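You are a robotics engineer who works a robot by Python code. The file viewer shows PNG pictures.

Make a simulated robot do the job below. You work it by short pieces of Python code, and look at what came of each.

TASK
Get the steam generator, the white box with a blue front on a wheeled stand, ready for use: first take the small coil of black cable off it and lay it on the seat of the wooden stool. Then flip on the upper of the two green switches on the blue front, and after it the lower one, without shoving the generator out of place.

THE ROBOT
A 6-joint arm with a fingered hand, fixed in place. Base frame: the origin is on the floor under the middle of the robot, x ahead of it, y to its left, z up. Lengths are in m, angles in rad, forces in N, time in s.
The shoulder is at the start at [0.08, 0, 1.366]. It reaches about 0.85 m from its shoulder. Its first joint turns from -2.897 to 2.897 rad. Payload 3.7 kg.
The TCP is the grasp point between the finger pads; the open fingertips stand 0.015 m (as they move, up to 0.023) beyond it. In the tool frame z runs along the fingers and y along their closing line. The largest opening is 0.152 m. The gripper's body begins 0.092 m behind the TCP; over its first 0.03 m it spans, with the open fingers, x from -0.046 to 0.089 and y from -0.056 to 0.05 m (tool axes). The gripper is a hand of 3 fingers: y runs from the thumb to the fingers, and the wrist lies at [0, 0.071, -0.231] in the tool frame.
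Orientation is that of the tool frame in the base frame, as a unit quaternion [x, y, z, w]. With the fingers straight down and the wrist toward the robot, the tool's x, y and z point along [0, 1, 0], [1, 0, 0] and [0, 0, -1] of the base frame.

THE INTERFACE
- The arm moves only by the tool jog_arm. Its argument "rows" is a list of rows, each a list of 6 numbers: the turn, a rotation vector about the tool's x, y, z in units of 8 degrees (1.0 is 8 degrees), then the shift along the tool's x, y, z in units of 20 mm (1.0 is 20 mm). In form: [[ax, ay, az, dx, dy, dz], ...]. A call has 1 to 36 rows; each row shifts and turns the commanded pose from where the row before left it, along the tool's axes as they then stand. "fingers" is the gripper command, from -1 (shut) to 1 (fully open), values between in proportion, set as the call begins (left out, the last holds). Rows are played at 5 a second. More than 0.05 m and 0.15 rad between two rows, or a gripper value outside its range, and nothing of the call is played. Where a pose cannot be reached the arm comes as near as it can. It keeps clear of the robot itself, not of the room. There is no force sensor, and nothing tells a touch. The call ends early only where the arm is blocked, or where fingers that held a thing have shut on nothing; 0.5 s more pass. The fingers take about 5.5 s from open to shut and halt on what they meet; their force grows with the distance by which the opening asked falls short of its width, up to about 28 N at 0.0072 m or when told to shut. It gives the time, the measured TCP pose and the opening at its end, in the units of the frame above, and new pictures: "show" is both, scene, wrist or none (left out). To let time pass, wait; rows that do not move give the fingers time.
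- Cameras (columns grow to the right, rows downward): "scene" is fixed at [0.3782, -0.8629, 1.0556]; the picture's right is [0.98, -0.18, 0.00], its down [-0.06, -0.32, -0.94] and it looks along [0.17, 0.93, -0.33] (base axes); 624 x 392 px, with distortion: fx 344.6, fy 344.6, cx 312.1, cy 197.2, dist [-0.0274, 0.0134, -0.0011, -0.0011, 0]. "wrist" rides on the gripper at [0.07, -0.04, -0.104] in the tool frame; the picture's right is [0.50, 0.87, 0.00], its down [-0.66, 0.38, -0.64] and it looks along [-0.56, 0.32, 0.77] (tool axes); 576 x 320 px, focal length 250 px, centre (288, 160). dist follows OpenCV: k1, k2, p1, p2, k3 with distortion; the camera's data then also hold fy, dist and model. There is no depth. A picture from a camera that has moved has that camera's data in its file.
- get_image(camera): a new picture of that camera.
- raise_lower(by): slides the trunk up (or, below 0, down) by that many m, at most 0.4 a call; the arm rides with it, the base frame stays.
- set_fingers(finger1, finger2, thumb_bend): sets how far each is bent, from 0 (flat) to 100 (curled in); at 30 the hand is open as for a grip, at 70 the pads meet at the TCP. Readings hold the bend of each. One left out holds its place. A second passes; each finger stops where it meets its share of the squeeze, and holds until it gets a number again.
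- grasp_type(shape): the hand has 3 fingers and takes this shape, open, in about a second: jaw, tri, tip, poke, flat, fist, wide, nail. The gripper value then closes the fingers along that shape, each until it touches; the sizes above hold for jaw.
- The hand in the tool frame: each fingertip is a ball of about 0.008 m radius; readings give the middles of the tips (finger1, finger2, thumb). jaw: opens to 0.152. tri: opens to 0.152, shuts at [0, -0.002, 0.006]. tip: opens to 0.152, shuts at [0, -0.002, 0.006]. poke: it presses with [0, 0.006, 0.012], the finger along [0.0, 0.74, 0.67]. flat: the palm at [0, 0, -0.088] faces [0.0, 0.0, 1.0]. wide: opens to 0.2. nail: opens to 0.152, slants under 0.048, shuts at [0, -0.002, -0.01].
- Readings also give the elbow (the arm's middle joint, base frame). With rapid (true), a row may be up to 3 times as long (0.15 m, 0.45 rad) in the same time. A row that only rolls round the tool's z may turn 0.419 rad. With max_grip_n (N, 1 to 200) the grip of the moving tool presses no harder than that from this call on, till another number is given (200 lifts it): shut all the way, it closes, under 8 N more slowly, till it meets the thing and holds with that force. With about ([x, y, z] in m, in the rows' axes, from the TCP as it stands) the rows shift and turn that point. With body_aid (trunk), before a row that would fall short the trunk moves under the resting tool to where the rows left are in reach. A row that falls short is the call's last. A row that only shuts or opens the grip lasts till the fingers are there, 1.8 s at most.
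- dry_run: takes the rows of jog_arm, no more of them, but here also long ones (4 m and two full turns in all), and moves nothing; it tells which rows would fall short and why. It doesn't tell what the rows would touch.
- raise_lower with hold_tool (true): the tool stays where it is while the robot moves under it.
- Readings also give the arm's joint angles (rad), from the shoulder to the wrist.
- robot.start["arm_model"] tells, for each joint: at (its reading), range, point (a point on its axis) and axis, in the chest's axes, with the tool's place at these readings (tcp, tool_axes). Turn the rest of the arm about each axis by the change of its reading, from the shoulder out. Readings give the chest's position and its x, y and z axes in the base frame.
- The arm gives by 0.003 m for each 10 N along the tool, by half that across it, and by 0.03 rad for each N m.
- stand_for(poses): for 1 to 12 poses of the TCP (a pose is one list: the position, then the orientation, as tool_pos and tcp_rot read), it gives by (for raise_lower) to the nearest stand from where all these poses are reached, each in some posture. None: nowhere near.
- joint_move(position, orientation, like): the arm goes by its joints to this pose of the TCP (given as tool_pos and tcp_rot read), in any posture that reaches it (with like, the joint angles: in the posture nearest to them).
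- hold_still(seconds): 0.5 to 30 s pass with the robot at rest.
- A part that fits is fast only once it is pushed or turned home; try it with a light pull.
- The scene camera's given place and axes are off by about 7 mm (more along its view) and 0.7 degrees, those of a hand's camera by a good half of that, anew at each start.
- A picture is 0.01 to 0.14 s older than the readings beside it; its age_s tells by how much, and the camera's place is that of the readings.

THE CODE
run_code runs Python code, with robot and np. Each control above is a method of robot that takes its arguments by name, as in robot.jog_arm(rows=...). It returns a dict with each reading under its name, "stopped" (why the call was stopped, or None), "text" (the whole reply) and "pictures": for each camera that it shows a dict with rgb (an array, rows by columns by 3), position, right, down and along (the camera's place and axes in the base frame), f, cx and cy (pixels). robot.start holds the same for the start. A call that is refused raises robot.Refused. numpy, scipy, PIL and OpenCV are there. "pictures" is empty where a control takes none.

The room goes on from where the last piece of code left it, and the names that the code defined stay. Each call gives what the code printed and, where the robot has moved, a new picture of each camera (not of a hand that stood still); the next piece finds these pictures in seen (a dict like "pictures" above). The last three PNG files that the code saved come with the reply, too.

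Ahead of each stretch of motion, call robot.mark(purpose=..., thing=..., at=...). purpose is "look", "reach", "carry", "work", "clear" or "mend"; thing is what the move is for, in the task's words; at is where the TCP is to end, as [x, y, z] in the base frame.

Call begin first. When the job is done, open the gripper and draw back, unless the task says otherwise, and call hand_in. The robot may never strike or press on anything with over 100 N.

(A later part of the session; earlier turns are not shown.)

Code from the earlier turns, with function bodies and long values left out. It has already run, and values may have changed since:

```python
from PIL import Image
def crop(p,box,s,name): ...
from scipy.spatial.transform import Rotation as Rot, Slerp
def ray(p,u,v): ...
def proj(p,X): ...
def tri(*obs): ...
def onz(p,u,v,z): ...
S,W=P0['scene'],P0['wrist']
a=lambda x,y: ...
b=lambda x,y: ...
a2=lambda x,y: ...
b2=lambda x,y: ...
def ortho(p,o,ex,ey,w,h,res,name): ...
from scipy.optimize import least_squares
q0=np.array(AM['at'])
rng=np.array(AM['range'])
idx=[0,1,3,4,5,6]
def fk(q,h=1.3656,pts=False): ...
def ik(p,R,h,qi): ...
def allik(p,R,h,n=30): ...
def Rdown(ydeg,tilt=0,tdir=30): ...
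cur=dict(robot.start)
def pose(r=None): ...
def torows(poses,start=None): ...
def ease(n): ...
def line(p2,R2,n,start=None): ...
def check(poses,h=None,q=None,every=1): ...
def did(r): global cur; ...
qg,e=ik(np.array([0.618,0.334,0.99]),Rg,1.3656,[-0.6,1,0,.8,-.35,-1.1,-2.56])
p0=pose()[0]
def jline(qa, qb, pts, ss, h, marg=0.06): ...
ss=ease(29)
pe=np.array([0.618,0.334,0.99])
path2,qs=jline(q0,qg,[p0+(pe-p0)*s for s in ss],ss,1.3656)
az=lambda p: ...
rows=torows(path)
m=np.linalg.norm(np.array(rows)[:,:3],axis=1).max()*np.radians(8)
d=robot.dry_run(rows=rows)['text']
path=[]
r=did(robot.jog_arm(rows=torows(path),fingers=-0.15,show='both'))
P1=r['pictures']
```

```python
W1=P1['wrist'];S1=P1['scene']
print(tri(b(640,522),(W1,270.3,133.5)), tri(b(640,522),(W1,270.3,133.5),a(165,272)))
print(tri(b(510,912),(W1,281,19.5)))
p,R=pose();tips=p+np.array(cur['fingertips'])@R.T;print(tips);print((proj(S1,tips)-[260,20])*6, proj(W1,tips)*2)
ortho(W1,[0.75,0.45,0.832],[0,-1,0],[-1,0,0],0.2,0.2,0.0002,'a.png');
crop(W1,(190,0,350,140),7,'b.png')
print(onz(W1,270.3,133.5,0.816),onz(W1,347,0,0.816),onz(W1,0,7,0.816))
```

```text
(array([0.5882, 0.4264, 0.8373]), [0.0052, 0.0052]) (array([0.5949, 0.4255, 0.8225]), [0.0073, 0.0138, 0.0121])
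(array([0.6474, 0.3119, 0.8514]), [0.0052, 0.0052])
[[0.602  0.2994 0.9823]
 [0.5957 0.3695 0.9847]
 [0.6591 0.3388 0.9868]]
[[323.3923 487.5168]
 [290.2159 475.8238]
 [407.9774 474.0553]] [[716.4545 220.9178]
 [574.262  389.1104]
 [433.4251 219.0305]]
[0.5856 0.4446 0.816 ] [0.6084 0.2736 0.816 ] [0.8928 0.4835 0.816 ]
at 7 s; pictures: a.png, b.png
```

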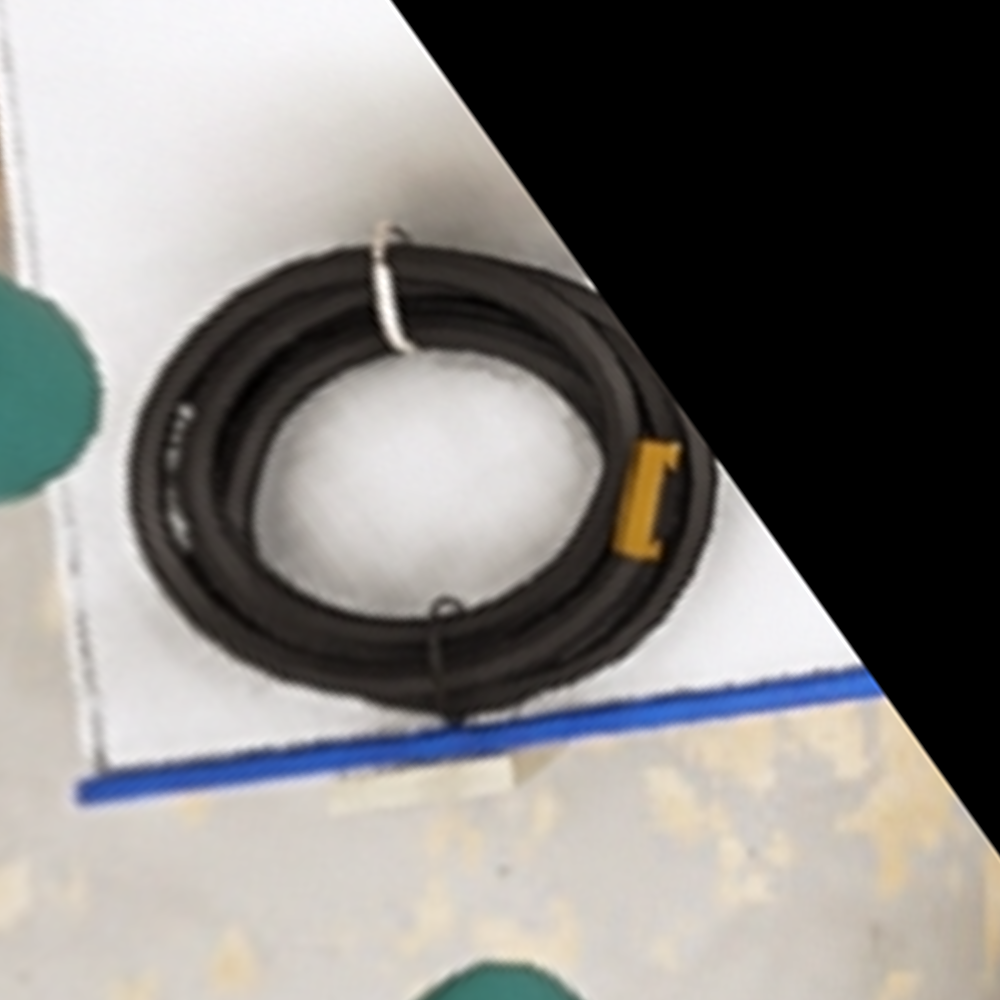

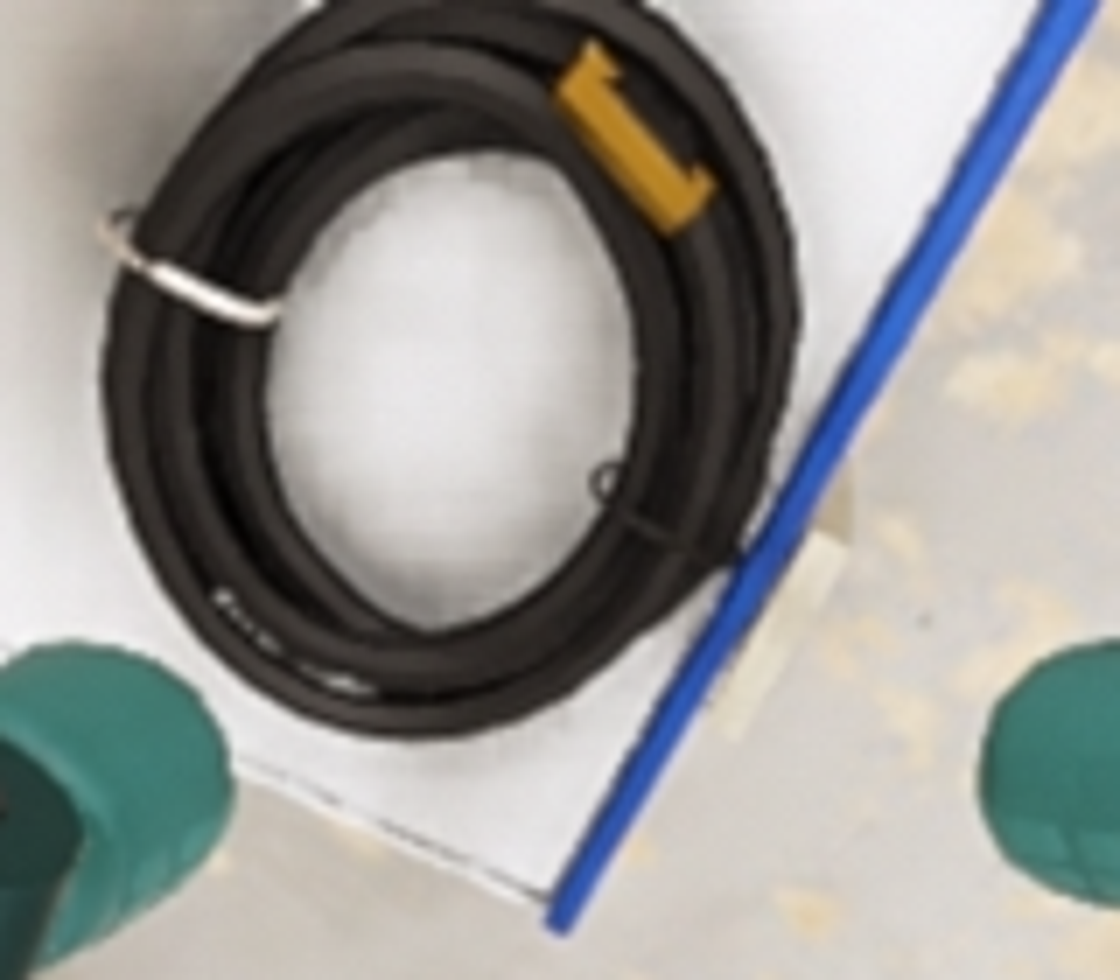

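```python
def mosaic(items,name,s,cols=3,half=20):
    ims=[]
    for p,u,v in items:
        im=Image.fromarray(p['rgb']).crop((u-half,v-half,u+half,v+half)).resize((2*half*s,2*half*s),Image.BICUBIC);ims.append(im)
    w=2*half*s;M=Image.new('RGB',(w*cols,w*((len(ims)+cols-1)//cols)))
    for i,im in enumerate(ims): M.paste(im,(w*(i%cols),w*(i//cols)))
    M.save(name)
mosaic([(S,245,90),(S1,322,98)],'a.png',10,2,30)
mosaic([(W,108,68),(W,279,234),(W,442,68),(W1,204,110),(W1,279,195),(W1,349,110)],'b.png',5,3,40)
def tipsof(r):
    p,R=pose(r);return p+np.array(r['fingertips'])@R.T
r1=cur
print((proj(S,tipsof(robot.start))-[215,60])*10, proj(W,tipsof(robot.start)))
```

```text
[[412.9725 299.8612]
 [428.6186 314.1642]
 [ 65.3927 310.495 ]] [[451.3846  64.0762]
 [286.0031 232.3338]
 [118.3442  65.5307]]
at 7 s; pictures: a.png, b.png
```

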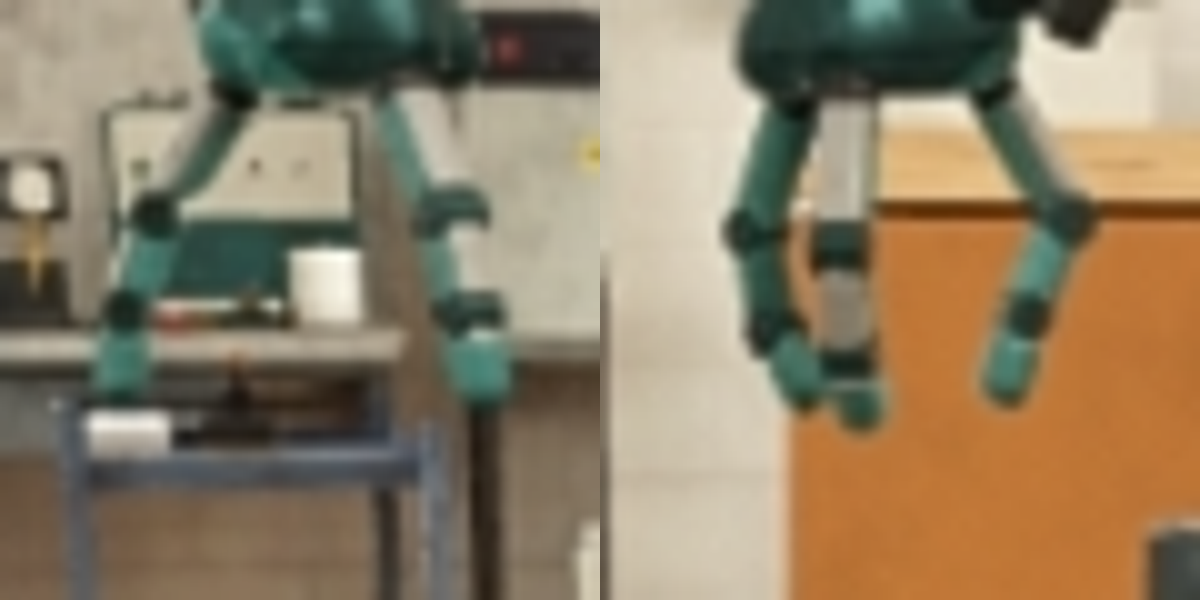

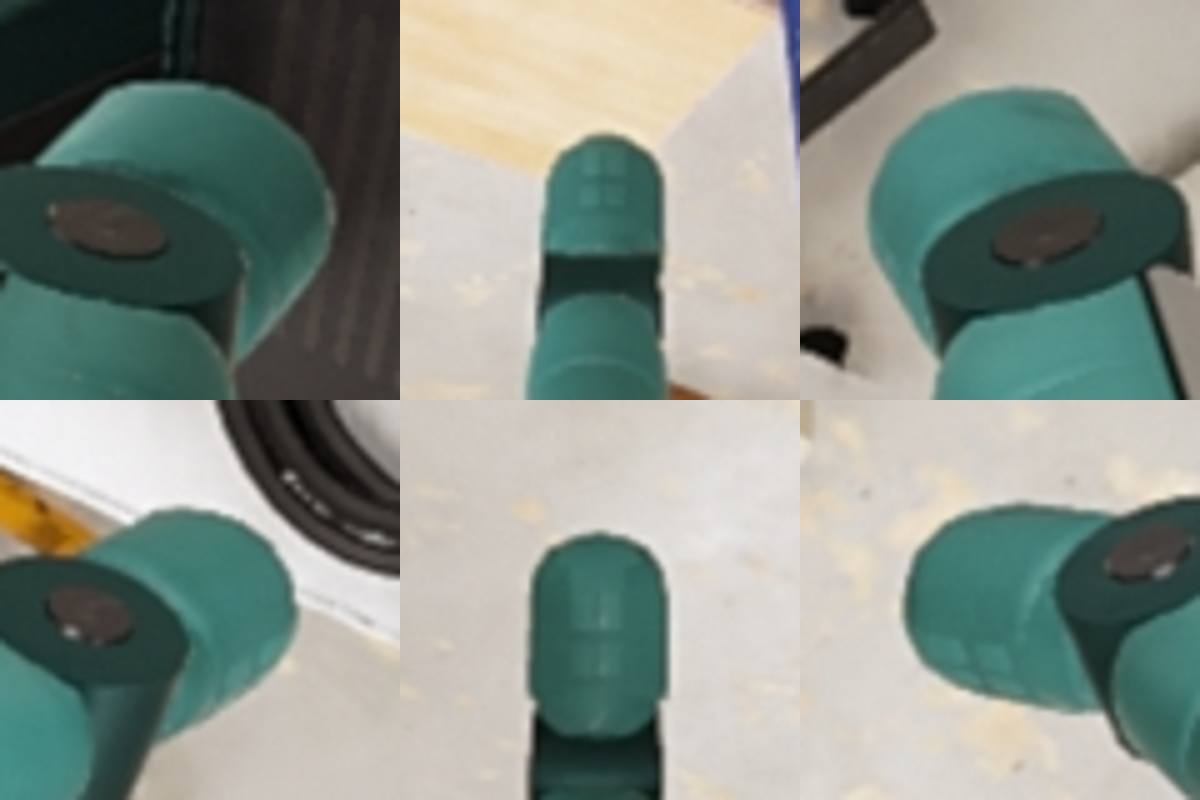

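```python
def corr(p,x):
    C=np.stack([p['right'],p['down'],p['along']],1)
    xx=x[:6] if 'dist' in p else x[6:12]
    C2=C@Rot.from_rotvec(xx[:3]).as_matrix()
    o=dict(p);o['position']=np.array(p['position'])+C@xx[3:];o['right'],o['down'],o['along']=C2.T
    return o
T0,T1=tipsof(robot.start),tipsof(r1)
known=[(S,T0[2],227.2,97.8,.6),(S,T0[1],263.3,98.5,.6),(S1,T1[0],318,108.8,.6),(S1,T1[1],312.3,106.8,.6),(S1,T1[2],332.6,106.5,.6),
 (W,T0[2],109,66,4),(W,T0[1],280,232,1.2),(W,T0[0],441,67,4),(W1,T1[2],206.4,109,1.5),(W1,T1[1],278.8,194.6,1.2),(W1,T1[0],347.4,109,1.5)]
w1=lambda x,y:(W1,190+x/7,y/7)
feat=dict(tfn=[a(305,350),b(185,1052)],tff=[a(166,272),b(641,523),w1(556,935)],gauge=[a(232,662),b(143,580)],
 yel=[a(300,275),b(510,912),w1(628,150)],s1=[a2(220,484),b2(125,153)],s2=[a2(97,775),b2(118,500)],s3=[a2(925,765),b2(865,82)],
 loop=[(W,355+355/14,160+480/14),w1(610,482)],knob=[a(235,508),b(212,682)],tie=[(W,355+700/14,160+545/14),w1(278,312)])
def ba():
    names=list(feat);X0=np.array([tri(*feat[n])[0] for n in names])
    sig=np.r_[[.012]*3,.007,.007,.012,[.007]*3,.004,.004,.006]
    def f(x,pr=False):
        res=[x[:12]/sig]
        for p,X,u,v,s in known:
            e=proj(corr(p,x),X)[0]-[u,v];res.append(e/s)
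            if pr: print('k',e.round(1),end=' ')
        for i,n in enumerate(names):
            for p,u,v in feat[n]:
                e=proj(corr(p,x),x[12+3*i:15+3*i])[0]-[u,v];res.append(e/0.8)
                if pr: print(n,e.round(1),end=' ')
        return np.concatenate(res)
    r=least_squares(f,np.r_[np.zeros(12),X0.ravel()],x_scale=0.01,loss='soft_l1',f_scale=2);f(r.x,True);print();print(r.x[:12])
    sd=np.sqrt(np.diag(np.linalg.inv(r.jac.T@r.jac)))
    F={n:r.x[12+3*i:15+3*i] for i,n in enumerate(names)}
    for i,n in enumerate(names): print(n,F[n],sd[12+3*i:15+3*i])
    return r.x[:12],F
cal,F=ba()
C=lambda p:corr(p,cal)
ctri=lambda *o:tri(*[(C(p),u,v) for p,u,v in o])
zt=(F['tfn'][2]+F['tff'][2])/2
ortho(C(W1),[0.75,0.45,zt+0.012],[0,-1,0],[-1,0,0],0.2,0.2,0.0002,'a.png');
print(ctri(a(168,580),b(365,255)),ctri(a(170,505),b(392,325)))
```

```text
k [-0.2 -0.1] k [-0.4 -0. ] k [ 0.3 -0.1] k [ 0.5 -0.1] k [-0.3  0.1] k [-1.5 -0.3] k [-0.8 -0.1] k [-2.7 -3. ] k [0.3 0.4] k [ 0.4 -0.5] k [0.  1.1] tfn [-0.1  0.1] tfn [0. 0.] tff [ 0.2 -0.1] tff [-0.2 -0.1] tff [-0.1  0.1] gauge [ 0.4 -0.2] gauge [-0.2 -0.2] yel [-0.5  0.2] yel [0.2 0.1] yel [ 0.  -0.1] s1 [-0. -0.] s1 [ 0. -0.] s2 [-0.4 -0.2] s2 [ 0.3 -0. ] s3 [0.2 0.2] s3 [-0.2  0.1] loop [ 0.2 -0. ] loop [ 0.1 -0. ] knob [ 0. -0.] knob [-0. -0.] tie [ 0.4 -0. ] tie [ 0.2 -0.1] 
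[ 0.0182 -0.0106 -0.0124  0.0013 -0.0016 -0.0033  0.0016  0.0038  0.0023
  0.0046  0.0005 -0.0007]
tfn [0.6234 0.1886 0.8359] [0.0021 0.0029 0.0023]
tff [0.588  0.4269 0.839 ] [0.0009 0.001  0.0017]
gauge [0.5963 0.2311 0.6465] [0.0023 0.0028 0.0032]
yel [0.6467 0.3135 0.8539] [0.0009 0.0009 0.002 ]
s1 [ 0.3405 -0.016   0.511 ] [0.0027 0.0041 0.0038]
s2 [ 0.3409 -0.2753  0.5104] [0.0032 0.0049 0.0044]
s3 [ 0.7772 -0.0141  0.5132] [0.0032 0.0038 0.0042]
loop [0.6256 0.3499 0.8513] [0.0008 0.0009 0.0021]
knob [0.6006 0.2573 0.7304] [0.0021 0.0026 0.0028]
tie [0.6741 0.3589 0.847 ] [0.001  0.0011 0.0023]
(array([0.5834, 0.3905, 0.6449]), [0.0001, 0.0001]) (array([0.5834, 0.3902, 0.6948]), [0.0011, 0.0011])
at 7 s; pictures: a.png
```

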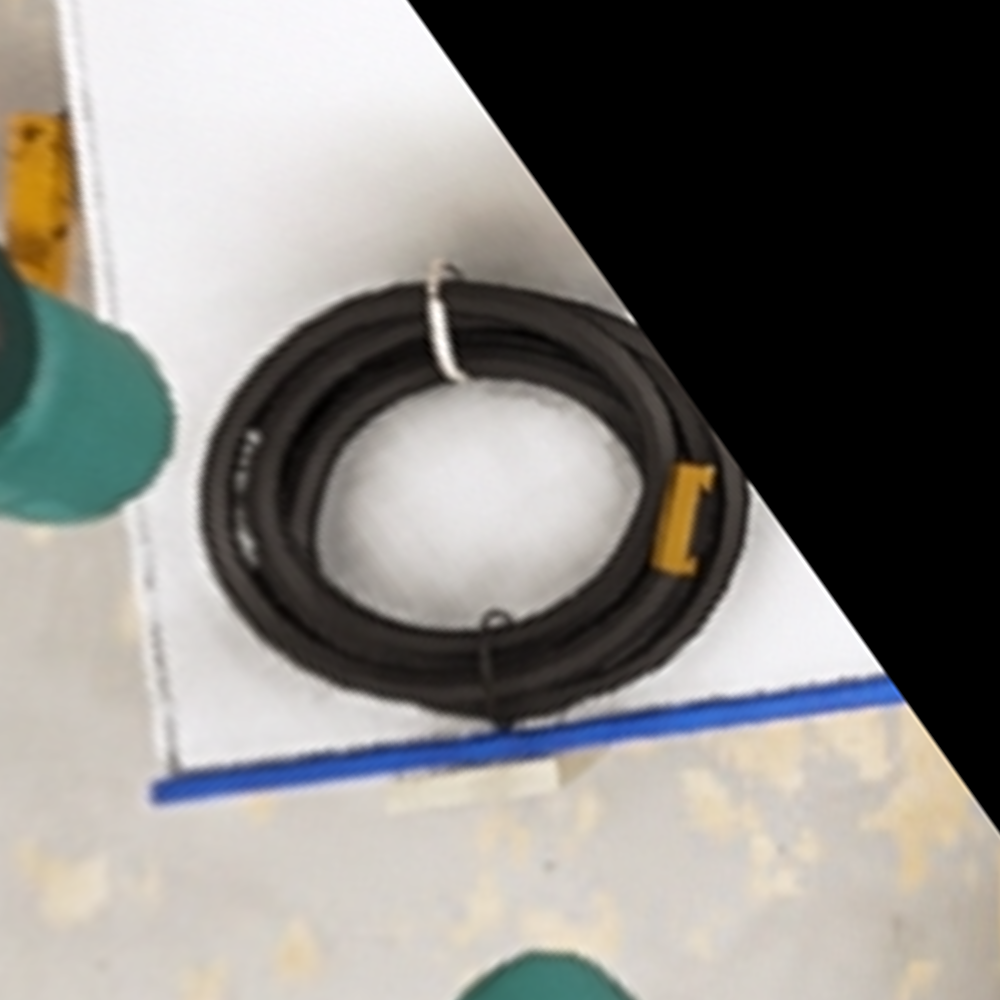

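```python
Rg=Rdown(185,2,5)
robot.mark(purpose='reach',thing='small coil of black cable',at=[0.611,0.351,0.855])
pp=line([0.611,0.351,0.985],Rg,3);check(pp)
did(robot.jog_arm(rows=torows(pp)))
did(robot.raise_lower(by=-0.10))
r2=cur
W2=robot.get_image(camera='wrist')['pictures']['wrist'];S2=robot.get_image(camera='scene')['pictures']['scene']
crop(W2,(0,0,576,320),2,'a.png')
crop(S2,(290,90,380,170),10,'b.png')
ortho(C(W2),[0.75,0.45,zt+0.012],[0,-1,0],[-1,0,0],0.2,0.2,0.0002,'c.png');
print(tipsof(cur))
```

```text
0 [0.6168 0.3396 0.9893] [-0.62  0.95  0.    0.84 -0.38 -1.13 -2.55] 0.0
1 [0.6129 0.3472 0.9865] [-0.64  0.98  0.    0.77 -0.4  -1.12 -2.52] 0.0
2 [0.611 0.351 0.985] [-0.65  0.99  0.    0.73 -0.41 -1.11 -2.51] 0.0
t: 8.0
tool_pos: [0.6105, 0.3501, 0.9836]
tcp_rot: [0.738, -0.675, 0.015, -0.014]
finger_gap: 0.0647
shape: jaw
bend: [53.0, 53.0, 53.0]
fingertips: [[0.0351, 0.0202, 0.0062], [-0.0353, 0.0204, 0.006], [0.0006, -0.0402, 0.0063]]
joint angles: [-0.651, 0.979, 0.0, 0.75, -0.415, -1.112, -2.513]
elbow: [0.3213, 0.1851, 1.2042]
joints allow a turn about the tool's z of: [0.349, -0.349]
trunk travel left (down, up): [-0.727, 0.113]
chest position: [0.0001, 0.0011, 1.3657]
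chest axes: [[1.0, 0.0, -0.0001], [0.0, 1.0, -0.0002], [0.0001, 0.0002, 1.0]]
t: 9.7
tool_pos: [0.6107, 0.3506, 0.8858]
tcp_rot: [0.738, -0.675, 0.015, -0.014]
finger_gap: 0.0647
shape: jaw
bend: [53.0, 53.0, 53.0]
fingertips: [[0.0351, 0.0202, 0.0062], [-0.0353, 0.0204, 0.006], [0.0006, -0.0402, 0.0063]]
joint angles: [-0.653, 0.979, 0.0, 0.757, -0.415, -1.117, -2.515]
elbow: [0.3206, 0.1828, 1.1032]
trunk travel left (down, up): [-0.627, 0.213]
chest position: [-0.0002, -0.0004, 1.2666]
chest axes: [[1.0, 0.0, 0.0002], [0.0, 1.0, 0.0], [-0.0002, 0.0, 1.0]]
[[0.594  0.3138 0.8789]
 [0.5875 0.3839 0.8789]
 [0.651  0.3536 0.8812]]
at 10 s; pictures: scene, wrist, a.png, b.png, c.png
```

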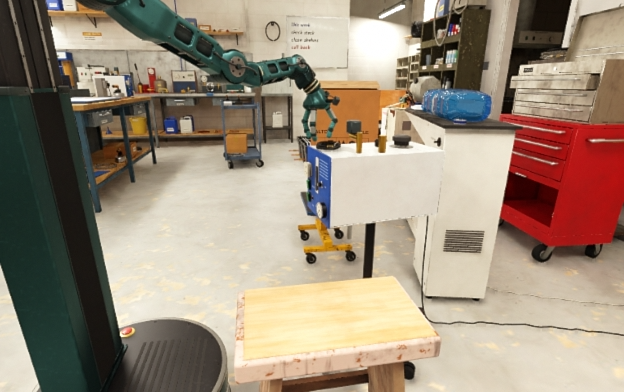

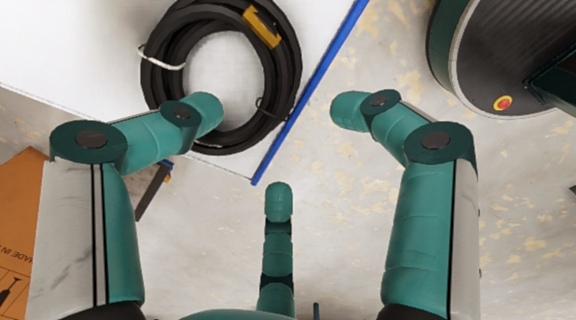

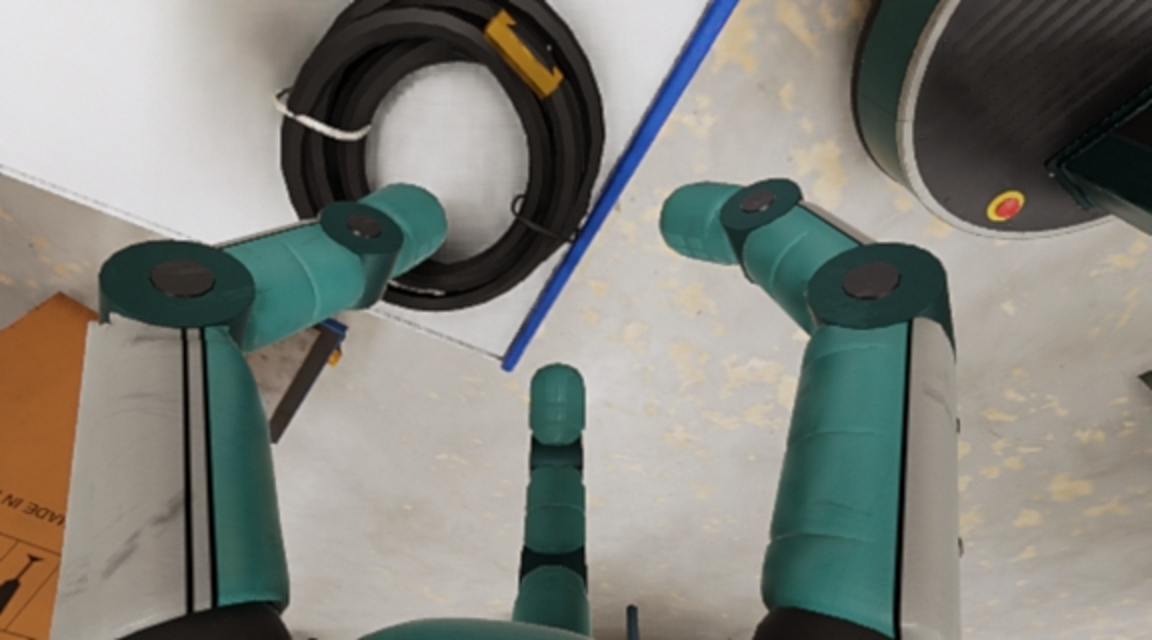

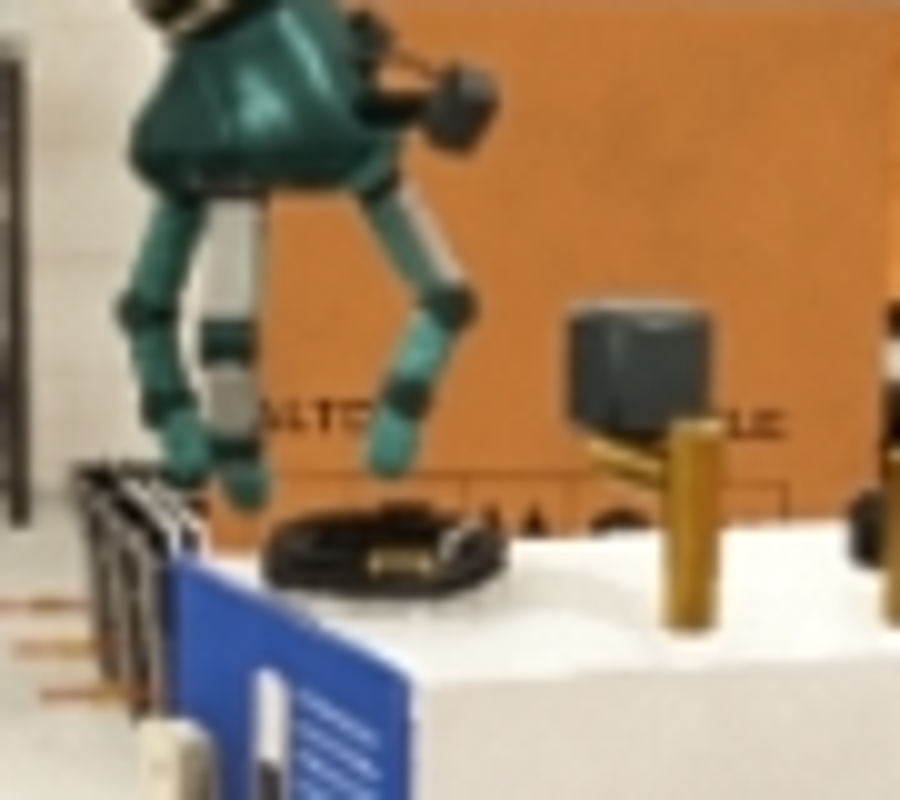

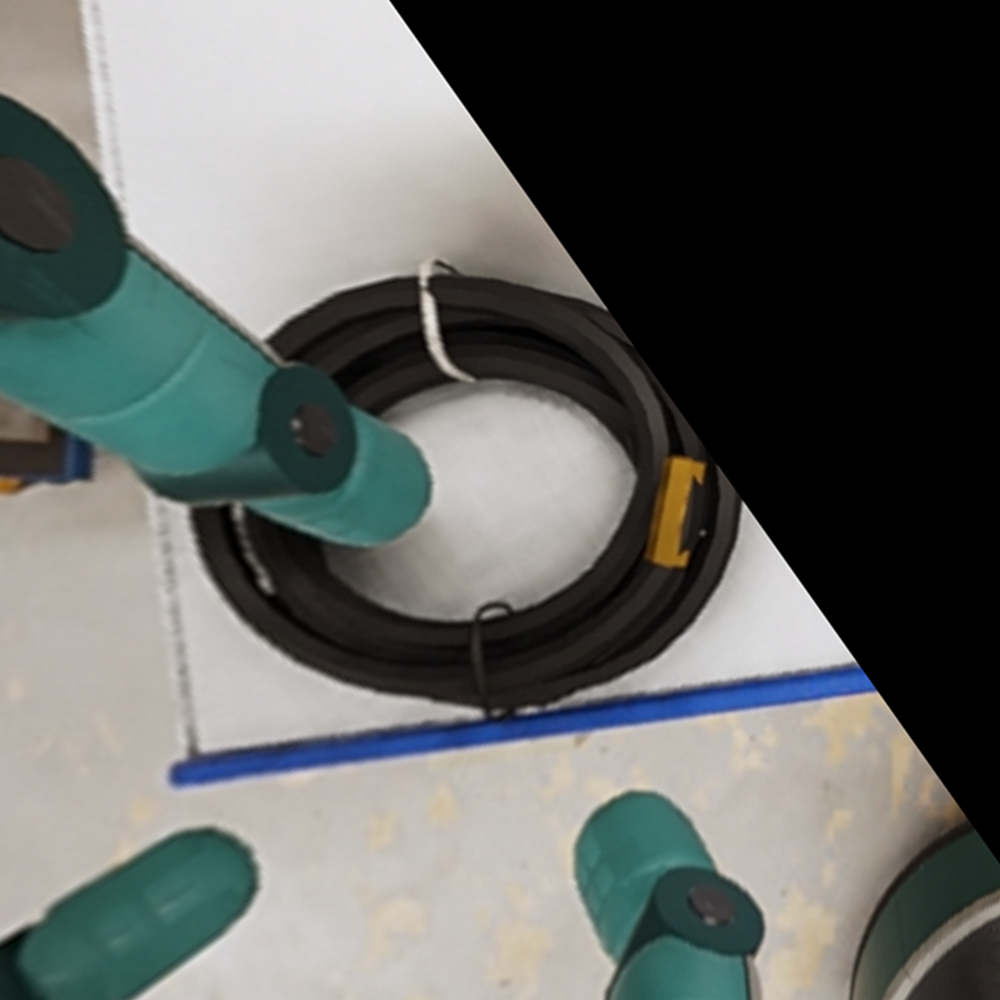

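```python
feat['tff'].append((W2,254,185.3));feat['yel'].append((W2,260.5,28));feat['loop'].append((W2,261,102.5))
T2=tipsof(r2)
known+=[(S2,T2[0],314.8,138.6,.6),(S2,T2[2],329.1,135.6,.6)]
cal,F=ba()
zt=F['tff'][2]
pp=line([0.612,0.352,0.8545],Rg,5);check(pp,every=4)
if abs(zt-0.838)<0.003:
    did(robot.jog_arm(rows=torows(pp)))
    r=did(robot.jog_arm(rows=[[0]*6]*2,fingers=-1,max_grip_n=15,show='both'))
    crop(r['pictures']['wrist'],(0,0,576,320),2,'a.png')
    crop(r['pictures']['scene'],(290,90,380,170),10,'b.png')
```

```text
k [-0.1 -0.1] k [-0.4 -0.1] k [ 0.2 -0.3] k [ 0.5 -0.3] k [-0.3 -0.2] k [-0.7 -0.7] k [-1.4 -0. ] k [-3.8 -2.1] k [0.2 0.2] k [-0.2 -0.5] k [-0.7  1.5] k [0.1 0.2] k [-0.6  0.6] tfn [-0.  0.] tfn [0. 0.] tff [0.5 0.1] tff [-0.2 -0.1] tff [-0.3 -0.5] tff [0.2 0.5] gauge [ 0.3 -0.2] gauge [-0.2 -0.2] yel [-0.1  0.3] yel [0.7 0.1] yel [-1.2 -0.1] yel [0.9 0. ] s1 [-0. -0.] s1 [ 0. -0.] s2 [-0.6 -0.2] s2 [ 0.3 -0. ] s3 [0.3 0.2] s3 [-0.2  0.2] loop [ 0.5 -0. ] loop [-0.4 -0.2] loop [0.4 0. ] knob [ 0. -0.] knob [-0. -0.] tie [ 0.5 -0. ] tie [ 0.3 -0.1] 
[ 0.0169 -0.0118 -0.0101  0.0022 -0.0016 -0.0057  0.0047  0.002  -0.0026
  0.0052  0.0009 -0.0012]
tfn [0.6235 0.1893 0.8345] [0.002  0.0028 0.0021]
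tff [0.5885 0.4275 0.8367] [0.0007 0.0009 0.0013]
gauge [0.5956 0.2315 0.6447] [0.0022 0.0027 0.0029]
yel [0.6482 0.3143 0.852 ] [0.0006 0.0007 0.0017]
s1 [ 0.339  -0.0168  0.51  ] [0.0024 0.0038 0.0034]
s2 [ 0.3396 -0.2766  0.5094] [0.003  0.0045 0.0039]
s3 [ 0.7769 -0.0136  0.5101] [0.0031 0.0037 0.0036]
loop [0.6264 0.3505 0.8494] [0.0006 0.0008 0.0016]
knob [0.6002 0.2579 0.7288] [0.0021 0.0025 0.0026]
tie [0.6749 0.3596 0.8448] [0.001  0.0011 0.002 ]
0 [0.6108 0.3508 0.8823] [-0.65  0.98  0.    0.73 -0.42 -1.1  -2.51] 0.0
4 [0.612  0.352  0.8545] [-0.65  1.01  0.    0.56 -0.45 -0.97 -2.44] 0.0
t: 11.2
tool_pos: [0.6147, 0.3518, 0.8656]
tcp_rot: [0.736, -0.677, 0.022, -0.025]
finger_gap: 0.0644
shape: jaw
bend: [53.0, 53.0, 53.0]
fingertips: [[0.0351, 0.0202, 0.0062], [-0.0353, 0.0204, 0.006], [0.0008, -0.0376, 0.0039]]
joint angles: [-0.654, 1.004, 0.0, 0.614, -0.463, -0.991, -2.442]
elbow: [0.3215, 0.1858, 1.1127]
joints allow a turn about the tool's z of: [0.175, -0.349]
trunk travel left (down, up): [-0.627, 0.213]
chest position: [-0.0041, -0.003, 1.2655]
chest axes: [[1.0, -0.0004, 0.003], [0.0003, 1.0, 0.0021], [-0.003, -0.0021, 1.0]]
t: 13.8
tool_pos: [0.6167, 0.3533, 0.8683]
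tcp_rot: [0.737, -0.675, 0.022, -0.029]
finger_gap: 0.0442
shape: jaw
bend: [61.0, 60.0, 57.0]
fingertips: [[0.0228, 0.0131, 0.0065], [-0.0228, 0.013, 0.006], [0.0004, -0.0331, 0.0067]]
joint angles: [-0.654, 1.004, 0.0, 0.618, -0.461, -0.988, -2.445]
elbow: [0.3215, 0.1858, 1.1127]
joints allow a turn about the tool's z of: [0.175, -0.349]
trunk travel left (down, up): [-0.627, 0.213]
chest position: [-0.0025, -0.0027, 1.2655]
chest axes: [[1.0, 0.0, 0.0024], [0.0, 1.0, 0.0018], [-0.0024, -0.0018, 1.0]]
at 14 s; pictures: scene, wrist, a.png, b.png
```

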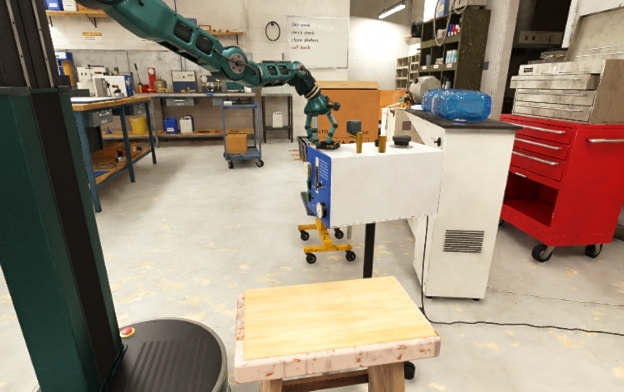

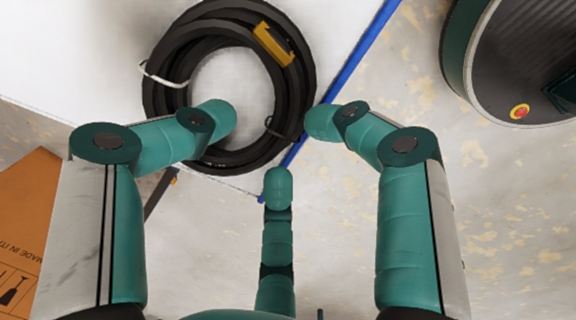

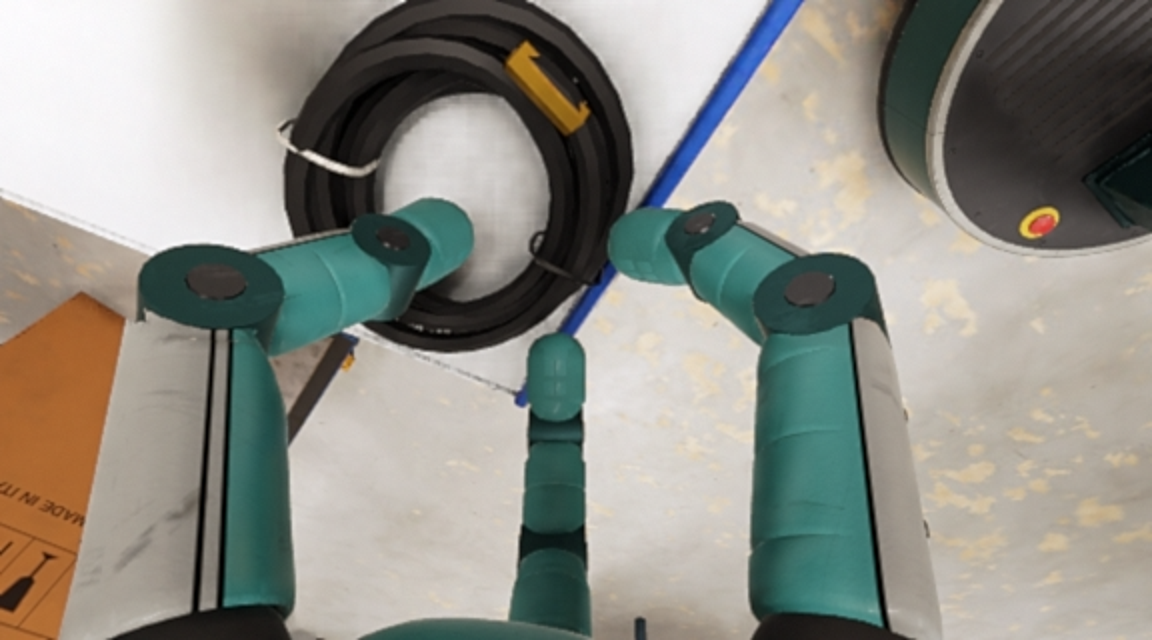

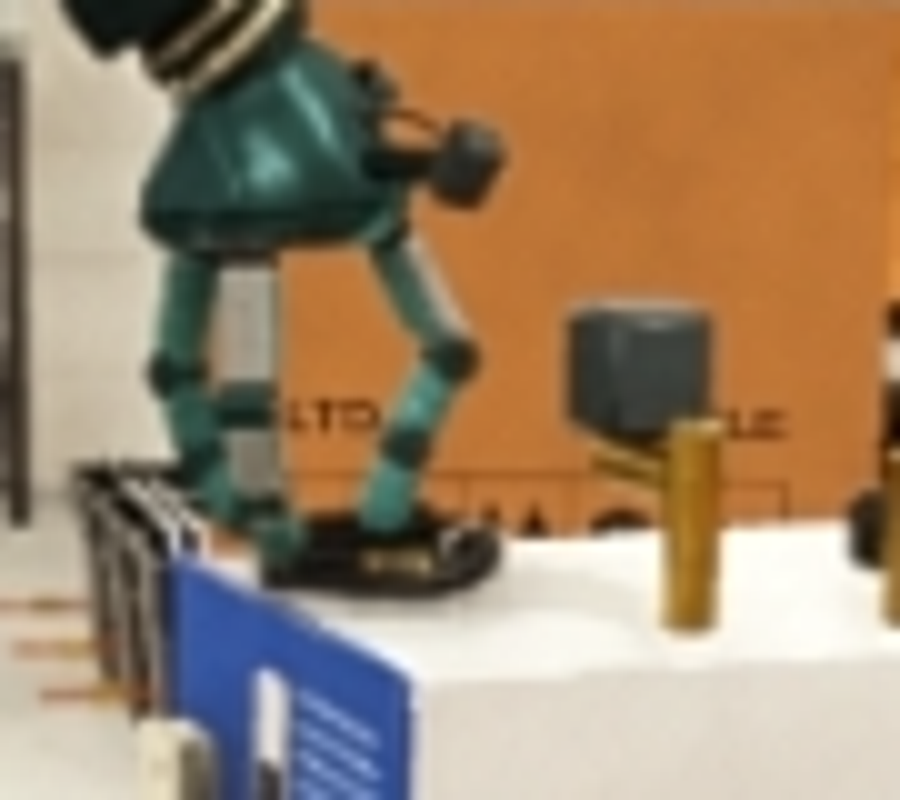

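```python
W3=r['pictures']['wrist']
Rg=Rdown(183,1.5,5)
cmd=(np.array([0.612,0.352,0.8545]),Rdown(185,2,5))
pp=[(np.array([0.612,0.352,0.874]),cmd[1]),(np.array([0.614,0.352,0.892]),cmd[1])]
pp+=line([0.630,0.354,0.922],Rg,4,start=pp[-1])
check(pp,every=2)
robot.mark(purpose='mend',thing='small coil of black cable',at=[0.630,0.354,0.853])
r=did(robot.jog_arm(rows=torows(pp,cmd)+[[0]*6]*8,fingers=0.95,show='both'))
W4=r['pictures']['wrist'];S4=r['pictures']['scene']
crop(W4,(0,0,576,320),2,'a.png')
crop(S4,(290,80,380,170),10,'b.png')
ortho(C(W4),[0.75,0.45,zt+0.012],[0,-1,0],[-1,0,0],0.2,0.2,0.0002,'c.png');
print(tipsof(cur))
for q in ((670,335),(655,150),(660,310)):
    o,d=ray(C(S),300+q[0]/14,110+q[1]/14)
    for y in (0.26,0.29,0.31,0.33,0.35):
        X=o+d*(y-o[1])/d[1];print(X,[proj(C(w),X)[0].round() for w in (W,W3,W4)])
```

```text
0 [0.612 0.352 0.874] [-0.65  1.    0.    0.67 -0.42 -1.06 -2.49] 0.0
2 [0.6167 0.3523 0.897 ] [-0.65  1.03  0.    0.69 -0.41 -1.11 -2.51] 0.0
4 [0.6273 0.3537 0.917 ] [-0.64  1.12  0.    0.58 -0.42 -1.1  -2.48] 0.0
5 [0.63  0.354 0.922] [-0.64  1.14  0.    0.55 -0.42 -1.09 -2.48] 0.0
t: 16.7
tool_pos: [0.6291, 0.3541, 0.9203]
tcp_rot: [0.727, -0.687, 0.009, -0.012]
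finger_gap: 0.148
shape: jaw
bend: [31.0, 31.0, 31.0]
fingertips: [[0.0708, 0.0408, 0.006], [-0.071, 0.0416, 0.0052], [-0.0007, -0.0816, 0.0069]]
joint angles: [-0.635, 1.129, 0.0, 0.567, -0.421, -1.093, -2.484]
elbow: [0.3387, 0.195, 1.1511]
joints allow a turn about the tool's z of: [0.175, -0.349]
trunk travel left (down, up): [-0.627, 0.213]
chest position: [0.0007, 0.0007, 1.2658]
chest axes: [[1.0, 0.0, 0.0], [0.0, 1.0, -0.0001], [0.0, 0.0001, 1.0]]
[[0.5926 0.2811 0.9128]
 [0.5837 0.4227 0.9141]
 [0.7107 0.3594 0.9158]]
[0.6967 0.26   0.9013] [array([383., 261.]), array([ 145., -484.]), array([ 259., -193.])]
[0.7051 0.29   0.8971] [array([398., 252.]), array([  70., -198.]), array([201., -95.])]
[0.7107 0.31   0.8943] [array([409., 246.]), array([ 44., -97.]), array([172., -47.])]
[0.7163 0.33   0.8915] [array([420., 239.]), array([ 26., -28.]), array([149.,  -8.])]
[0.722  0.35   0.8887] [array([432., 233.]), array([13., 22.]), array([131.,  24.])]
[0.6913 0.26   0.945 ] [array([388., 286.]), array([3115., 8981.]), array([ 256., -283.])]
[0.6996 0.29   0.942 ] [array([405., 278.]), array([-414., -513.]), array([ 166., -107.])]
[0.7051 0.31   0.9399] [array([417., 272.]), array([-277., -143.]), array([129., -35.])]
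[0.7107 0.33   0.9379] [array([430., 266.]), array([-221.,    7.]), array([101.,  19.])]
[0.7162 0.35   0.9359] [array([443., 259.]), array([-191.,   88.]), array([80., 61.])]
[0.694  0.26   0.9073] [array([382., 264.]), array([ 141., -530.]), array([ 265., -194.])]
[0.7023 0.29   0.9033] [array([398., 255.]), array([  61., -202.]), array([203., -91.])]
[0.7079 0.31   0.9006] [array([409., 249.]), array([ 35., -93.]), array([173., -42.])]
[0.7135 0.33   0.8979] [array([420., 242.]), array([ 17., -20.]), array([149.,  -2.])]
[0.719  0.35   0.8952] [array([432., 236.]), array([ 4., 32.]), array([130.,  30.])]
at 17 s; pictures: scene, wrist, a.png, b.png, c.png
```

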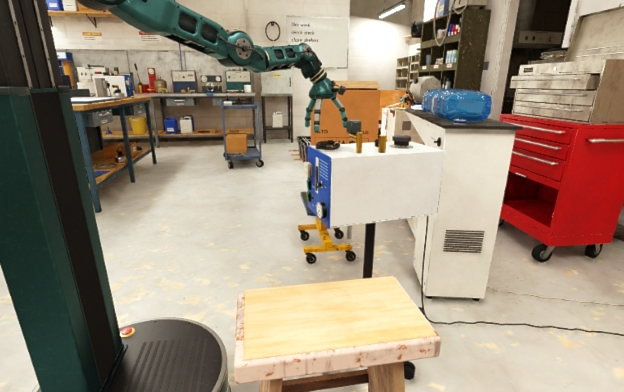

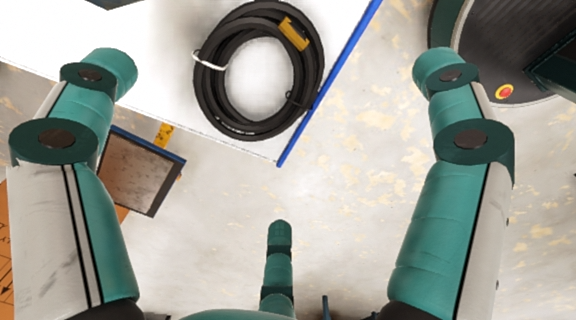

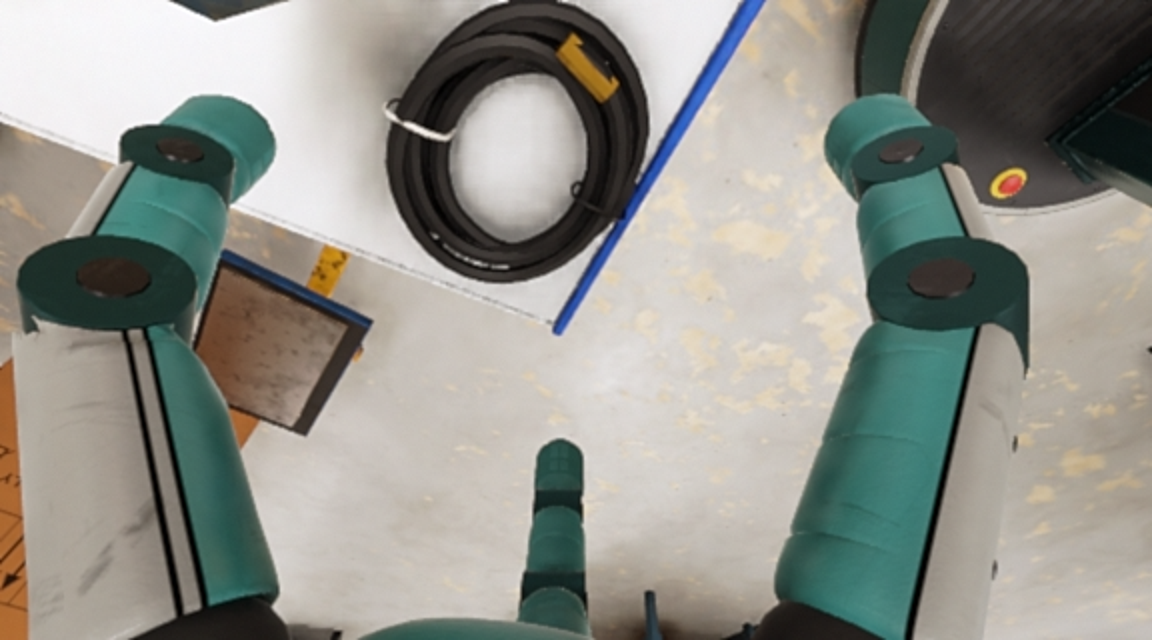

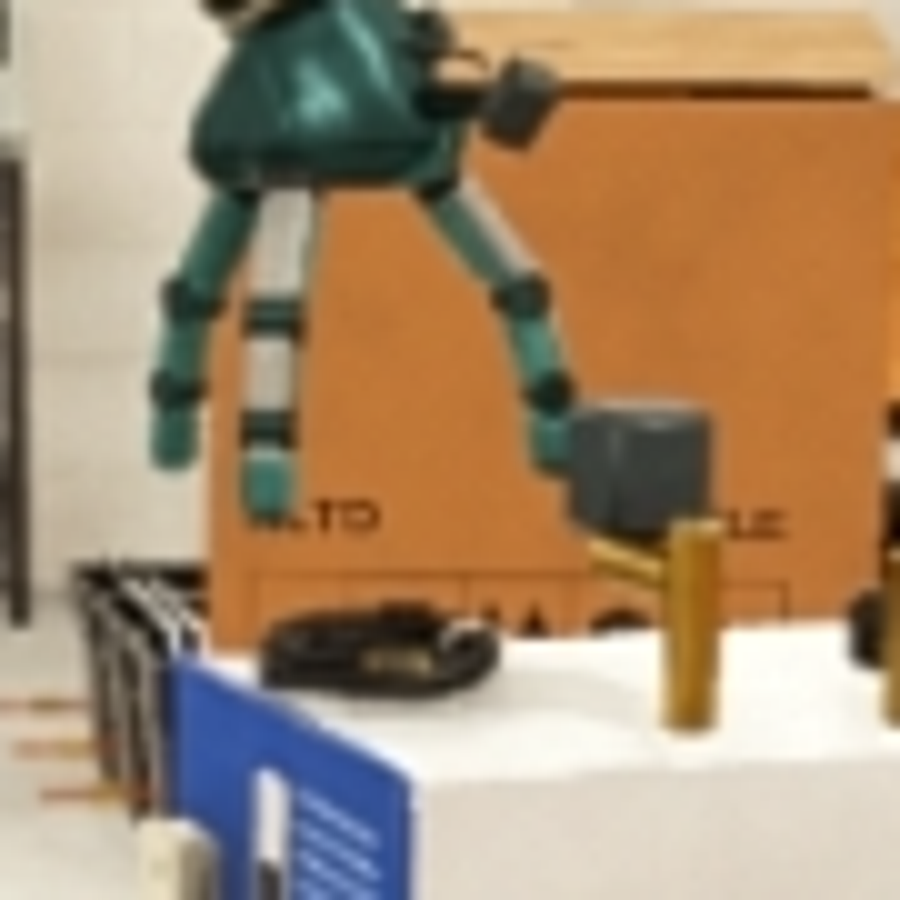

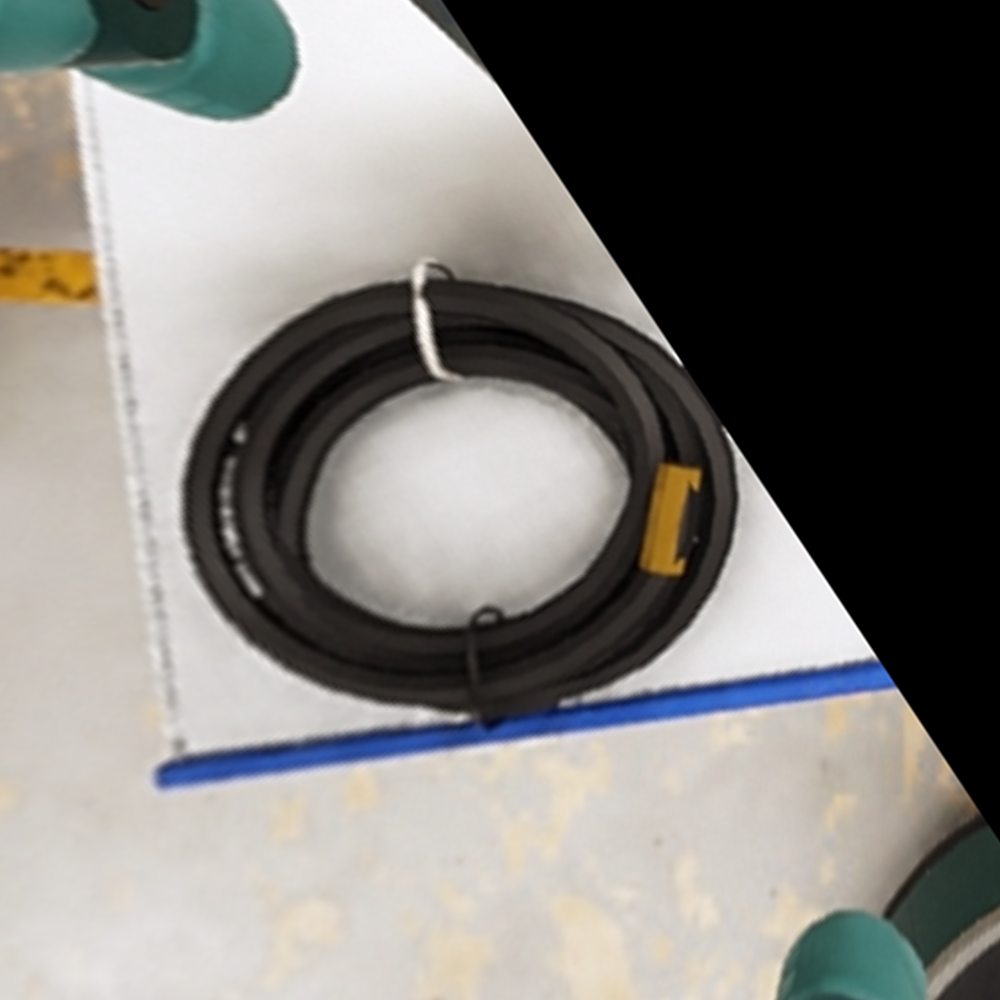

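```python
cmd=pp[-1]
def play(pp,extra=0,**k):
    global cmd
    r=did(robot.jog_arm(rows=torows(pp,cmd)+[[0]*6]*extra,**k));cmd=pp[-1];return r
Rg=Rdown(183,1,5)
pp=line([0.638,0.357,0.922],Rg,2,start=cmd);check(pp)
robot.mark(purpose='reach',thing='small coil of black cable',at=[0.638,0.357,0.8535])
play(pp)
dz=0.8530-cur['tool_pos'][2]
did(robot.raise_lower(by=dz));cmd=(cmd[0]+[0,0,dz],cmd[1])
def look():
    return robot.get_image(camera='wrist')['pictures']['wrist'],robot.get_image(camera='scene')['pictures']['scene']
W5,S5=look()
crop(W5,(0,0,576,320),2,'a.png')
crop(S5,(290,90,380,170),10,'b.png');print(tipsof(cur))
```

```text
0 [0.634  0.3555 0.922 ] [-0.63  1.2   0.    0.41 -0.44 -1.03 -2.44] 0.0
1 [0.638 0.357 0.922] [-0.63  1.28  0.    0.24 -0.46 -0.93 -2.4 ] 0.0017
t: 17.7
tool_pos: [0.635, 0.3555, 0.9208]
tcp_rot: [0.727, -0.687, 0.005, -0.007]
finger_gap: 0.148
shape: jaw
bend: [31.0, 31.0, 31.0]
fingertips: [[0.0708, 0.0408, 0.006], [-0.071, 0.0416, 0.0052], [-0.0007, -0.0816, 0.0069]]
joint angles: [-0.63, 1.307, 0.0, 0.161, -0.473, -0.894, -2.377]
elbow: [0.354, 0.1975, 1.2122]
joints allow a turn about the tool's z of: [0.0, -0.175]
trunk travel left (down, up): [-0.627, 0.213]
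chest position: [-0.0003, 0.0014, 1.2663]
chest axes: [[1.0, 0.0, 0.0], [0.0, 1.0, -0.0001], [0.0, 0.0001, 1.0]]
t: 19.1
tool_pos: [0.6359, 0.3545, 0.8541]
tcp_rot: [0.727, -0.687, 0.006, -0.008]
finger_gap: 0.148
shape: jaw
bend: [31.0, 31.0, 31.0]
fingertips: [[0.0708, 0.0408, 0.006], [-0.071, 0.0416, 0.0052], [-0.0007, -0.0816, 0.0069]]
joint angles: [-0.63, 1.316, 0.0, 0.14, -0.478, -0.881, -2.37]
elbow: [0.3527, 0.1984, 1.1483]
trunk travel left (down, up): [-0.559, 0.281]
chest position: [-0.0014, -0.0005, 1.1998]
chest axes: [[1.0, 0.0, 0.0002], [0.0, 1.0, 0.0], [-0.0002, 0.0, 1.0]]
[[0.5993 0.2815 0.8471]
 [0.5905 0.4231 0.8482]
 [0.7174 0.3598 0.8488]]
at 19 s; pictures: scene, wrist, a.png, b.png
```

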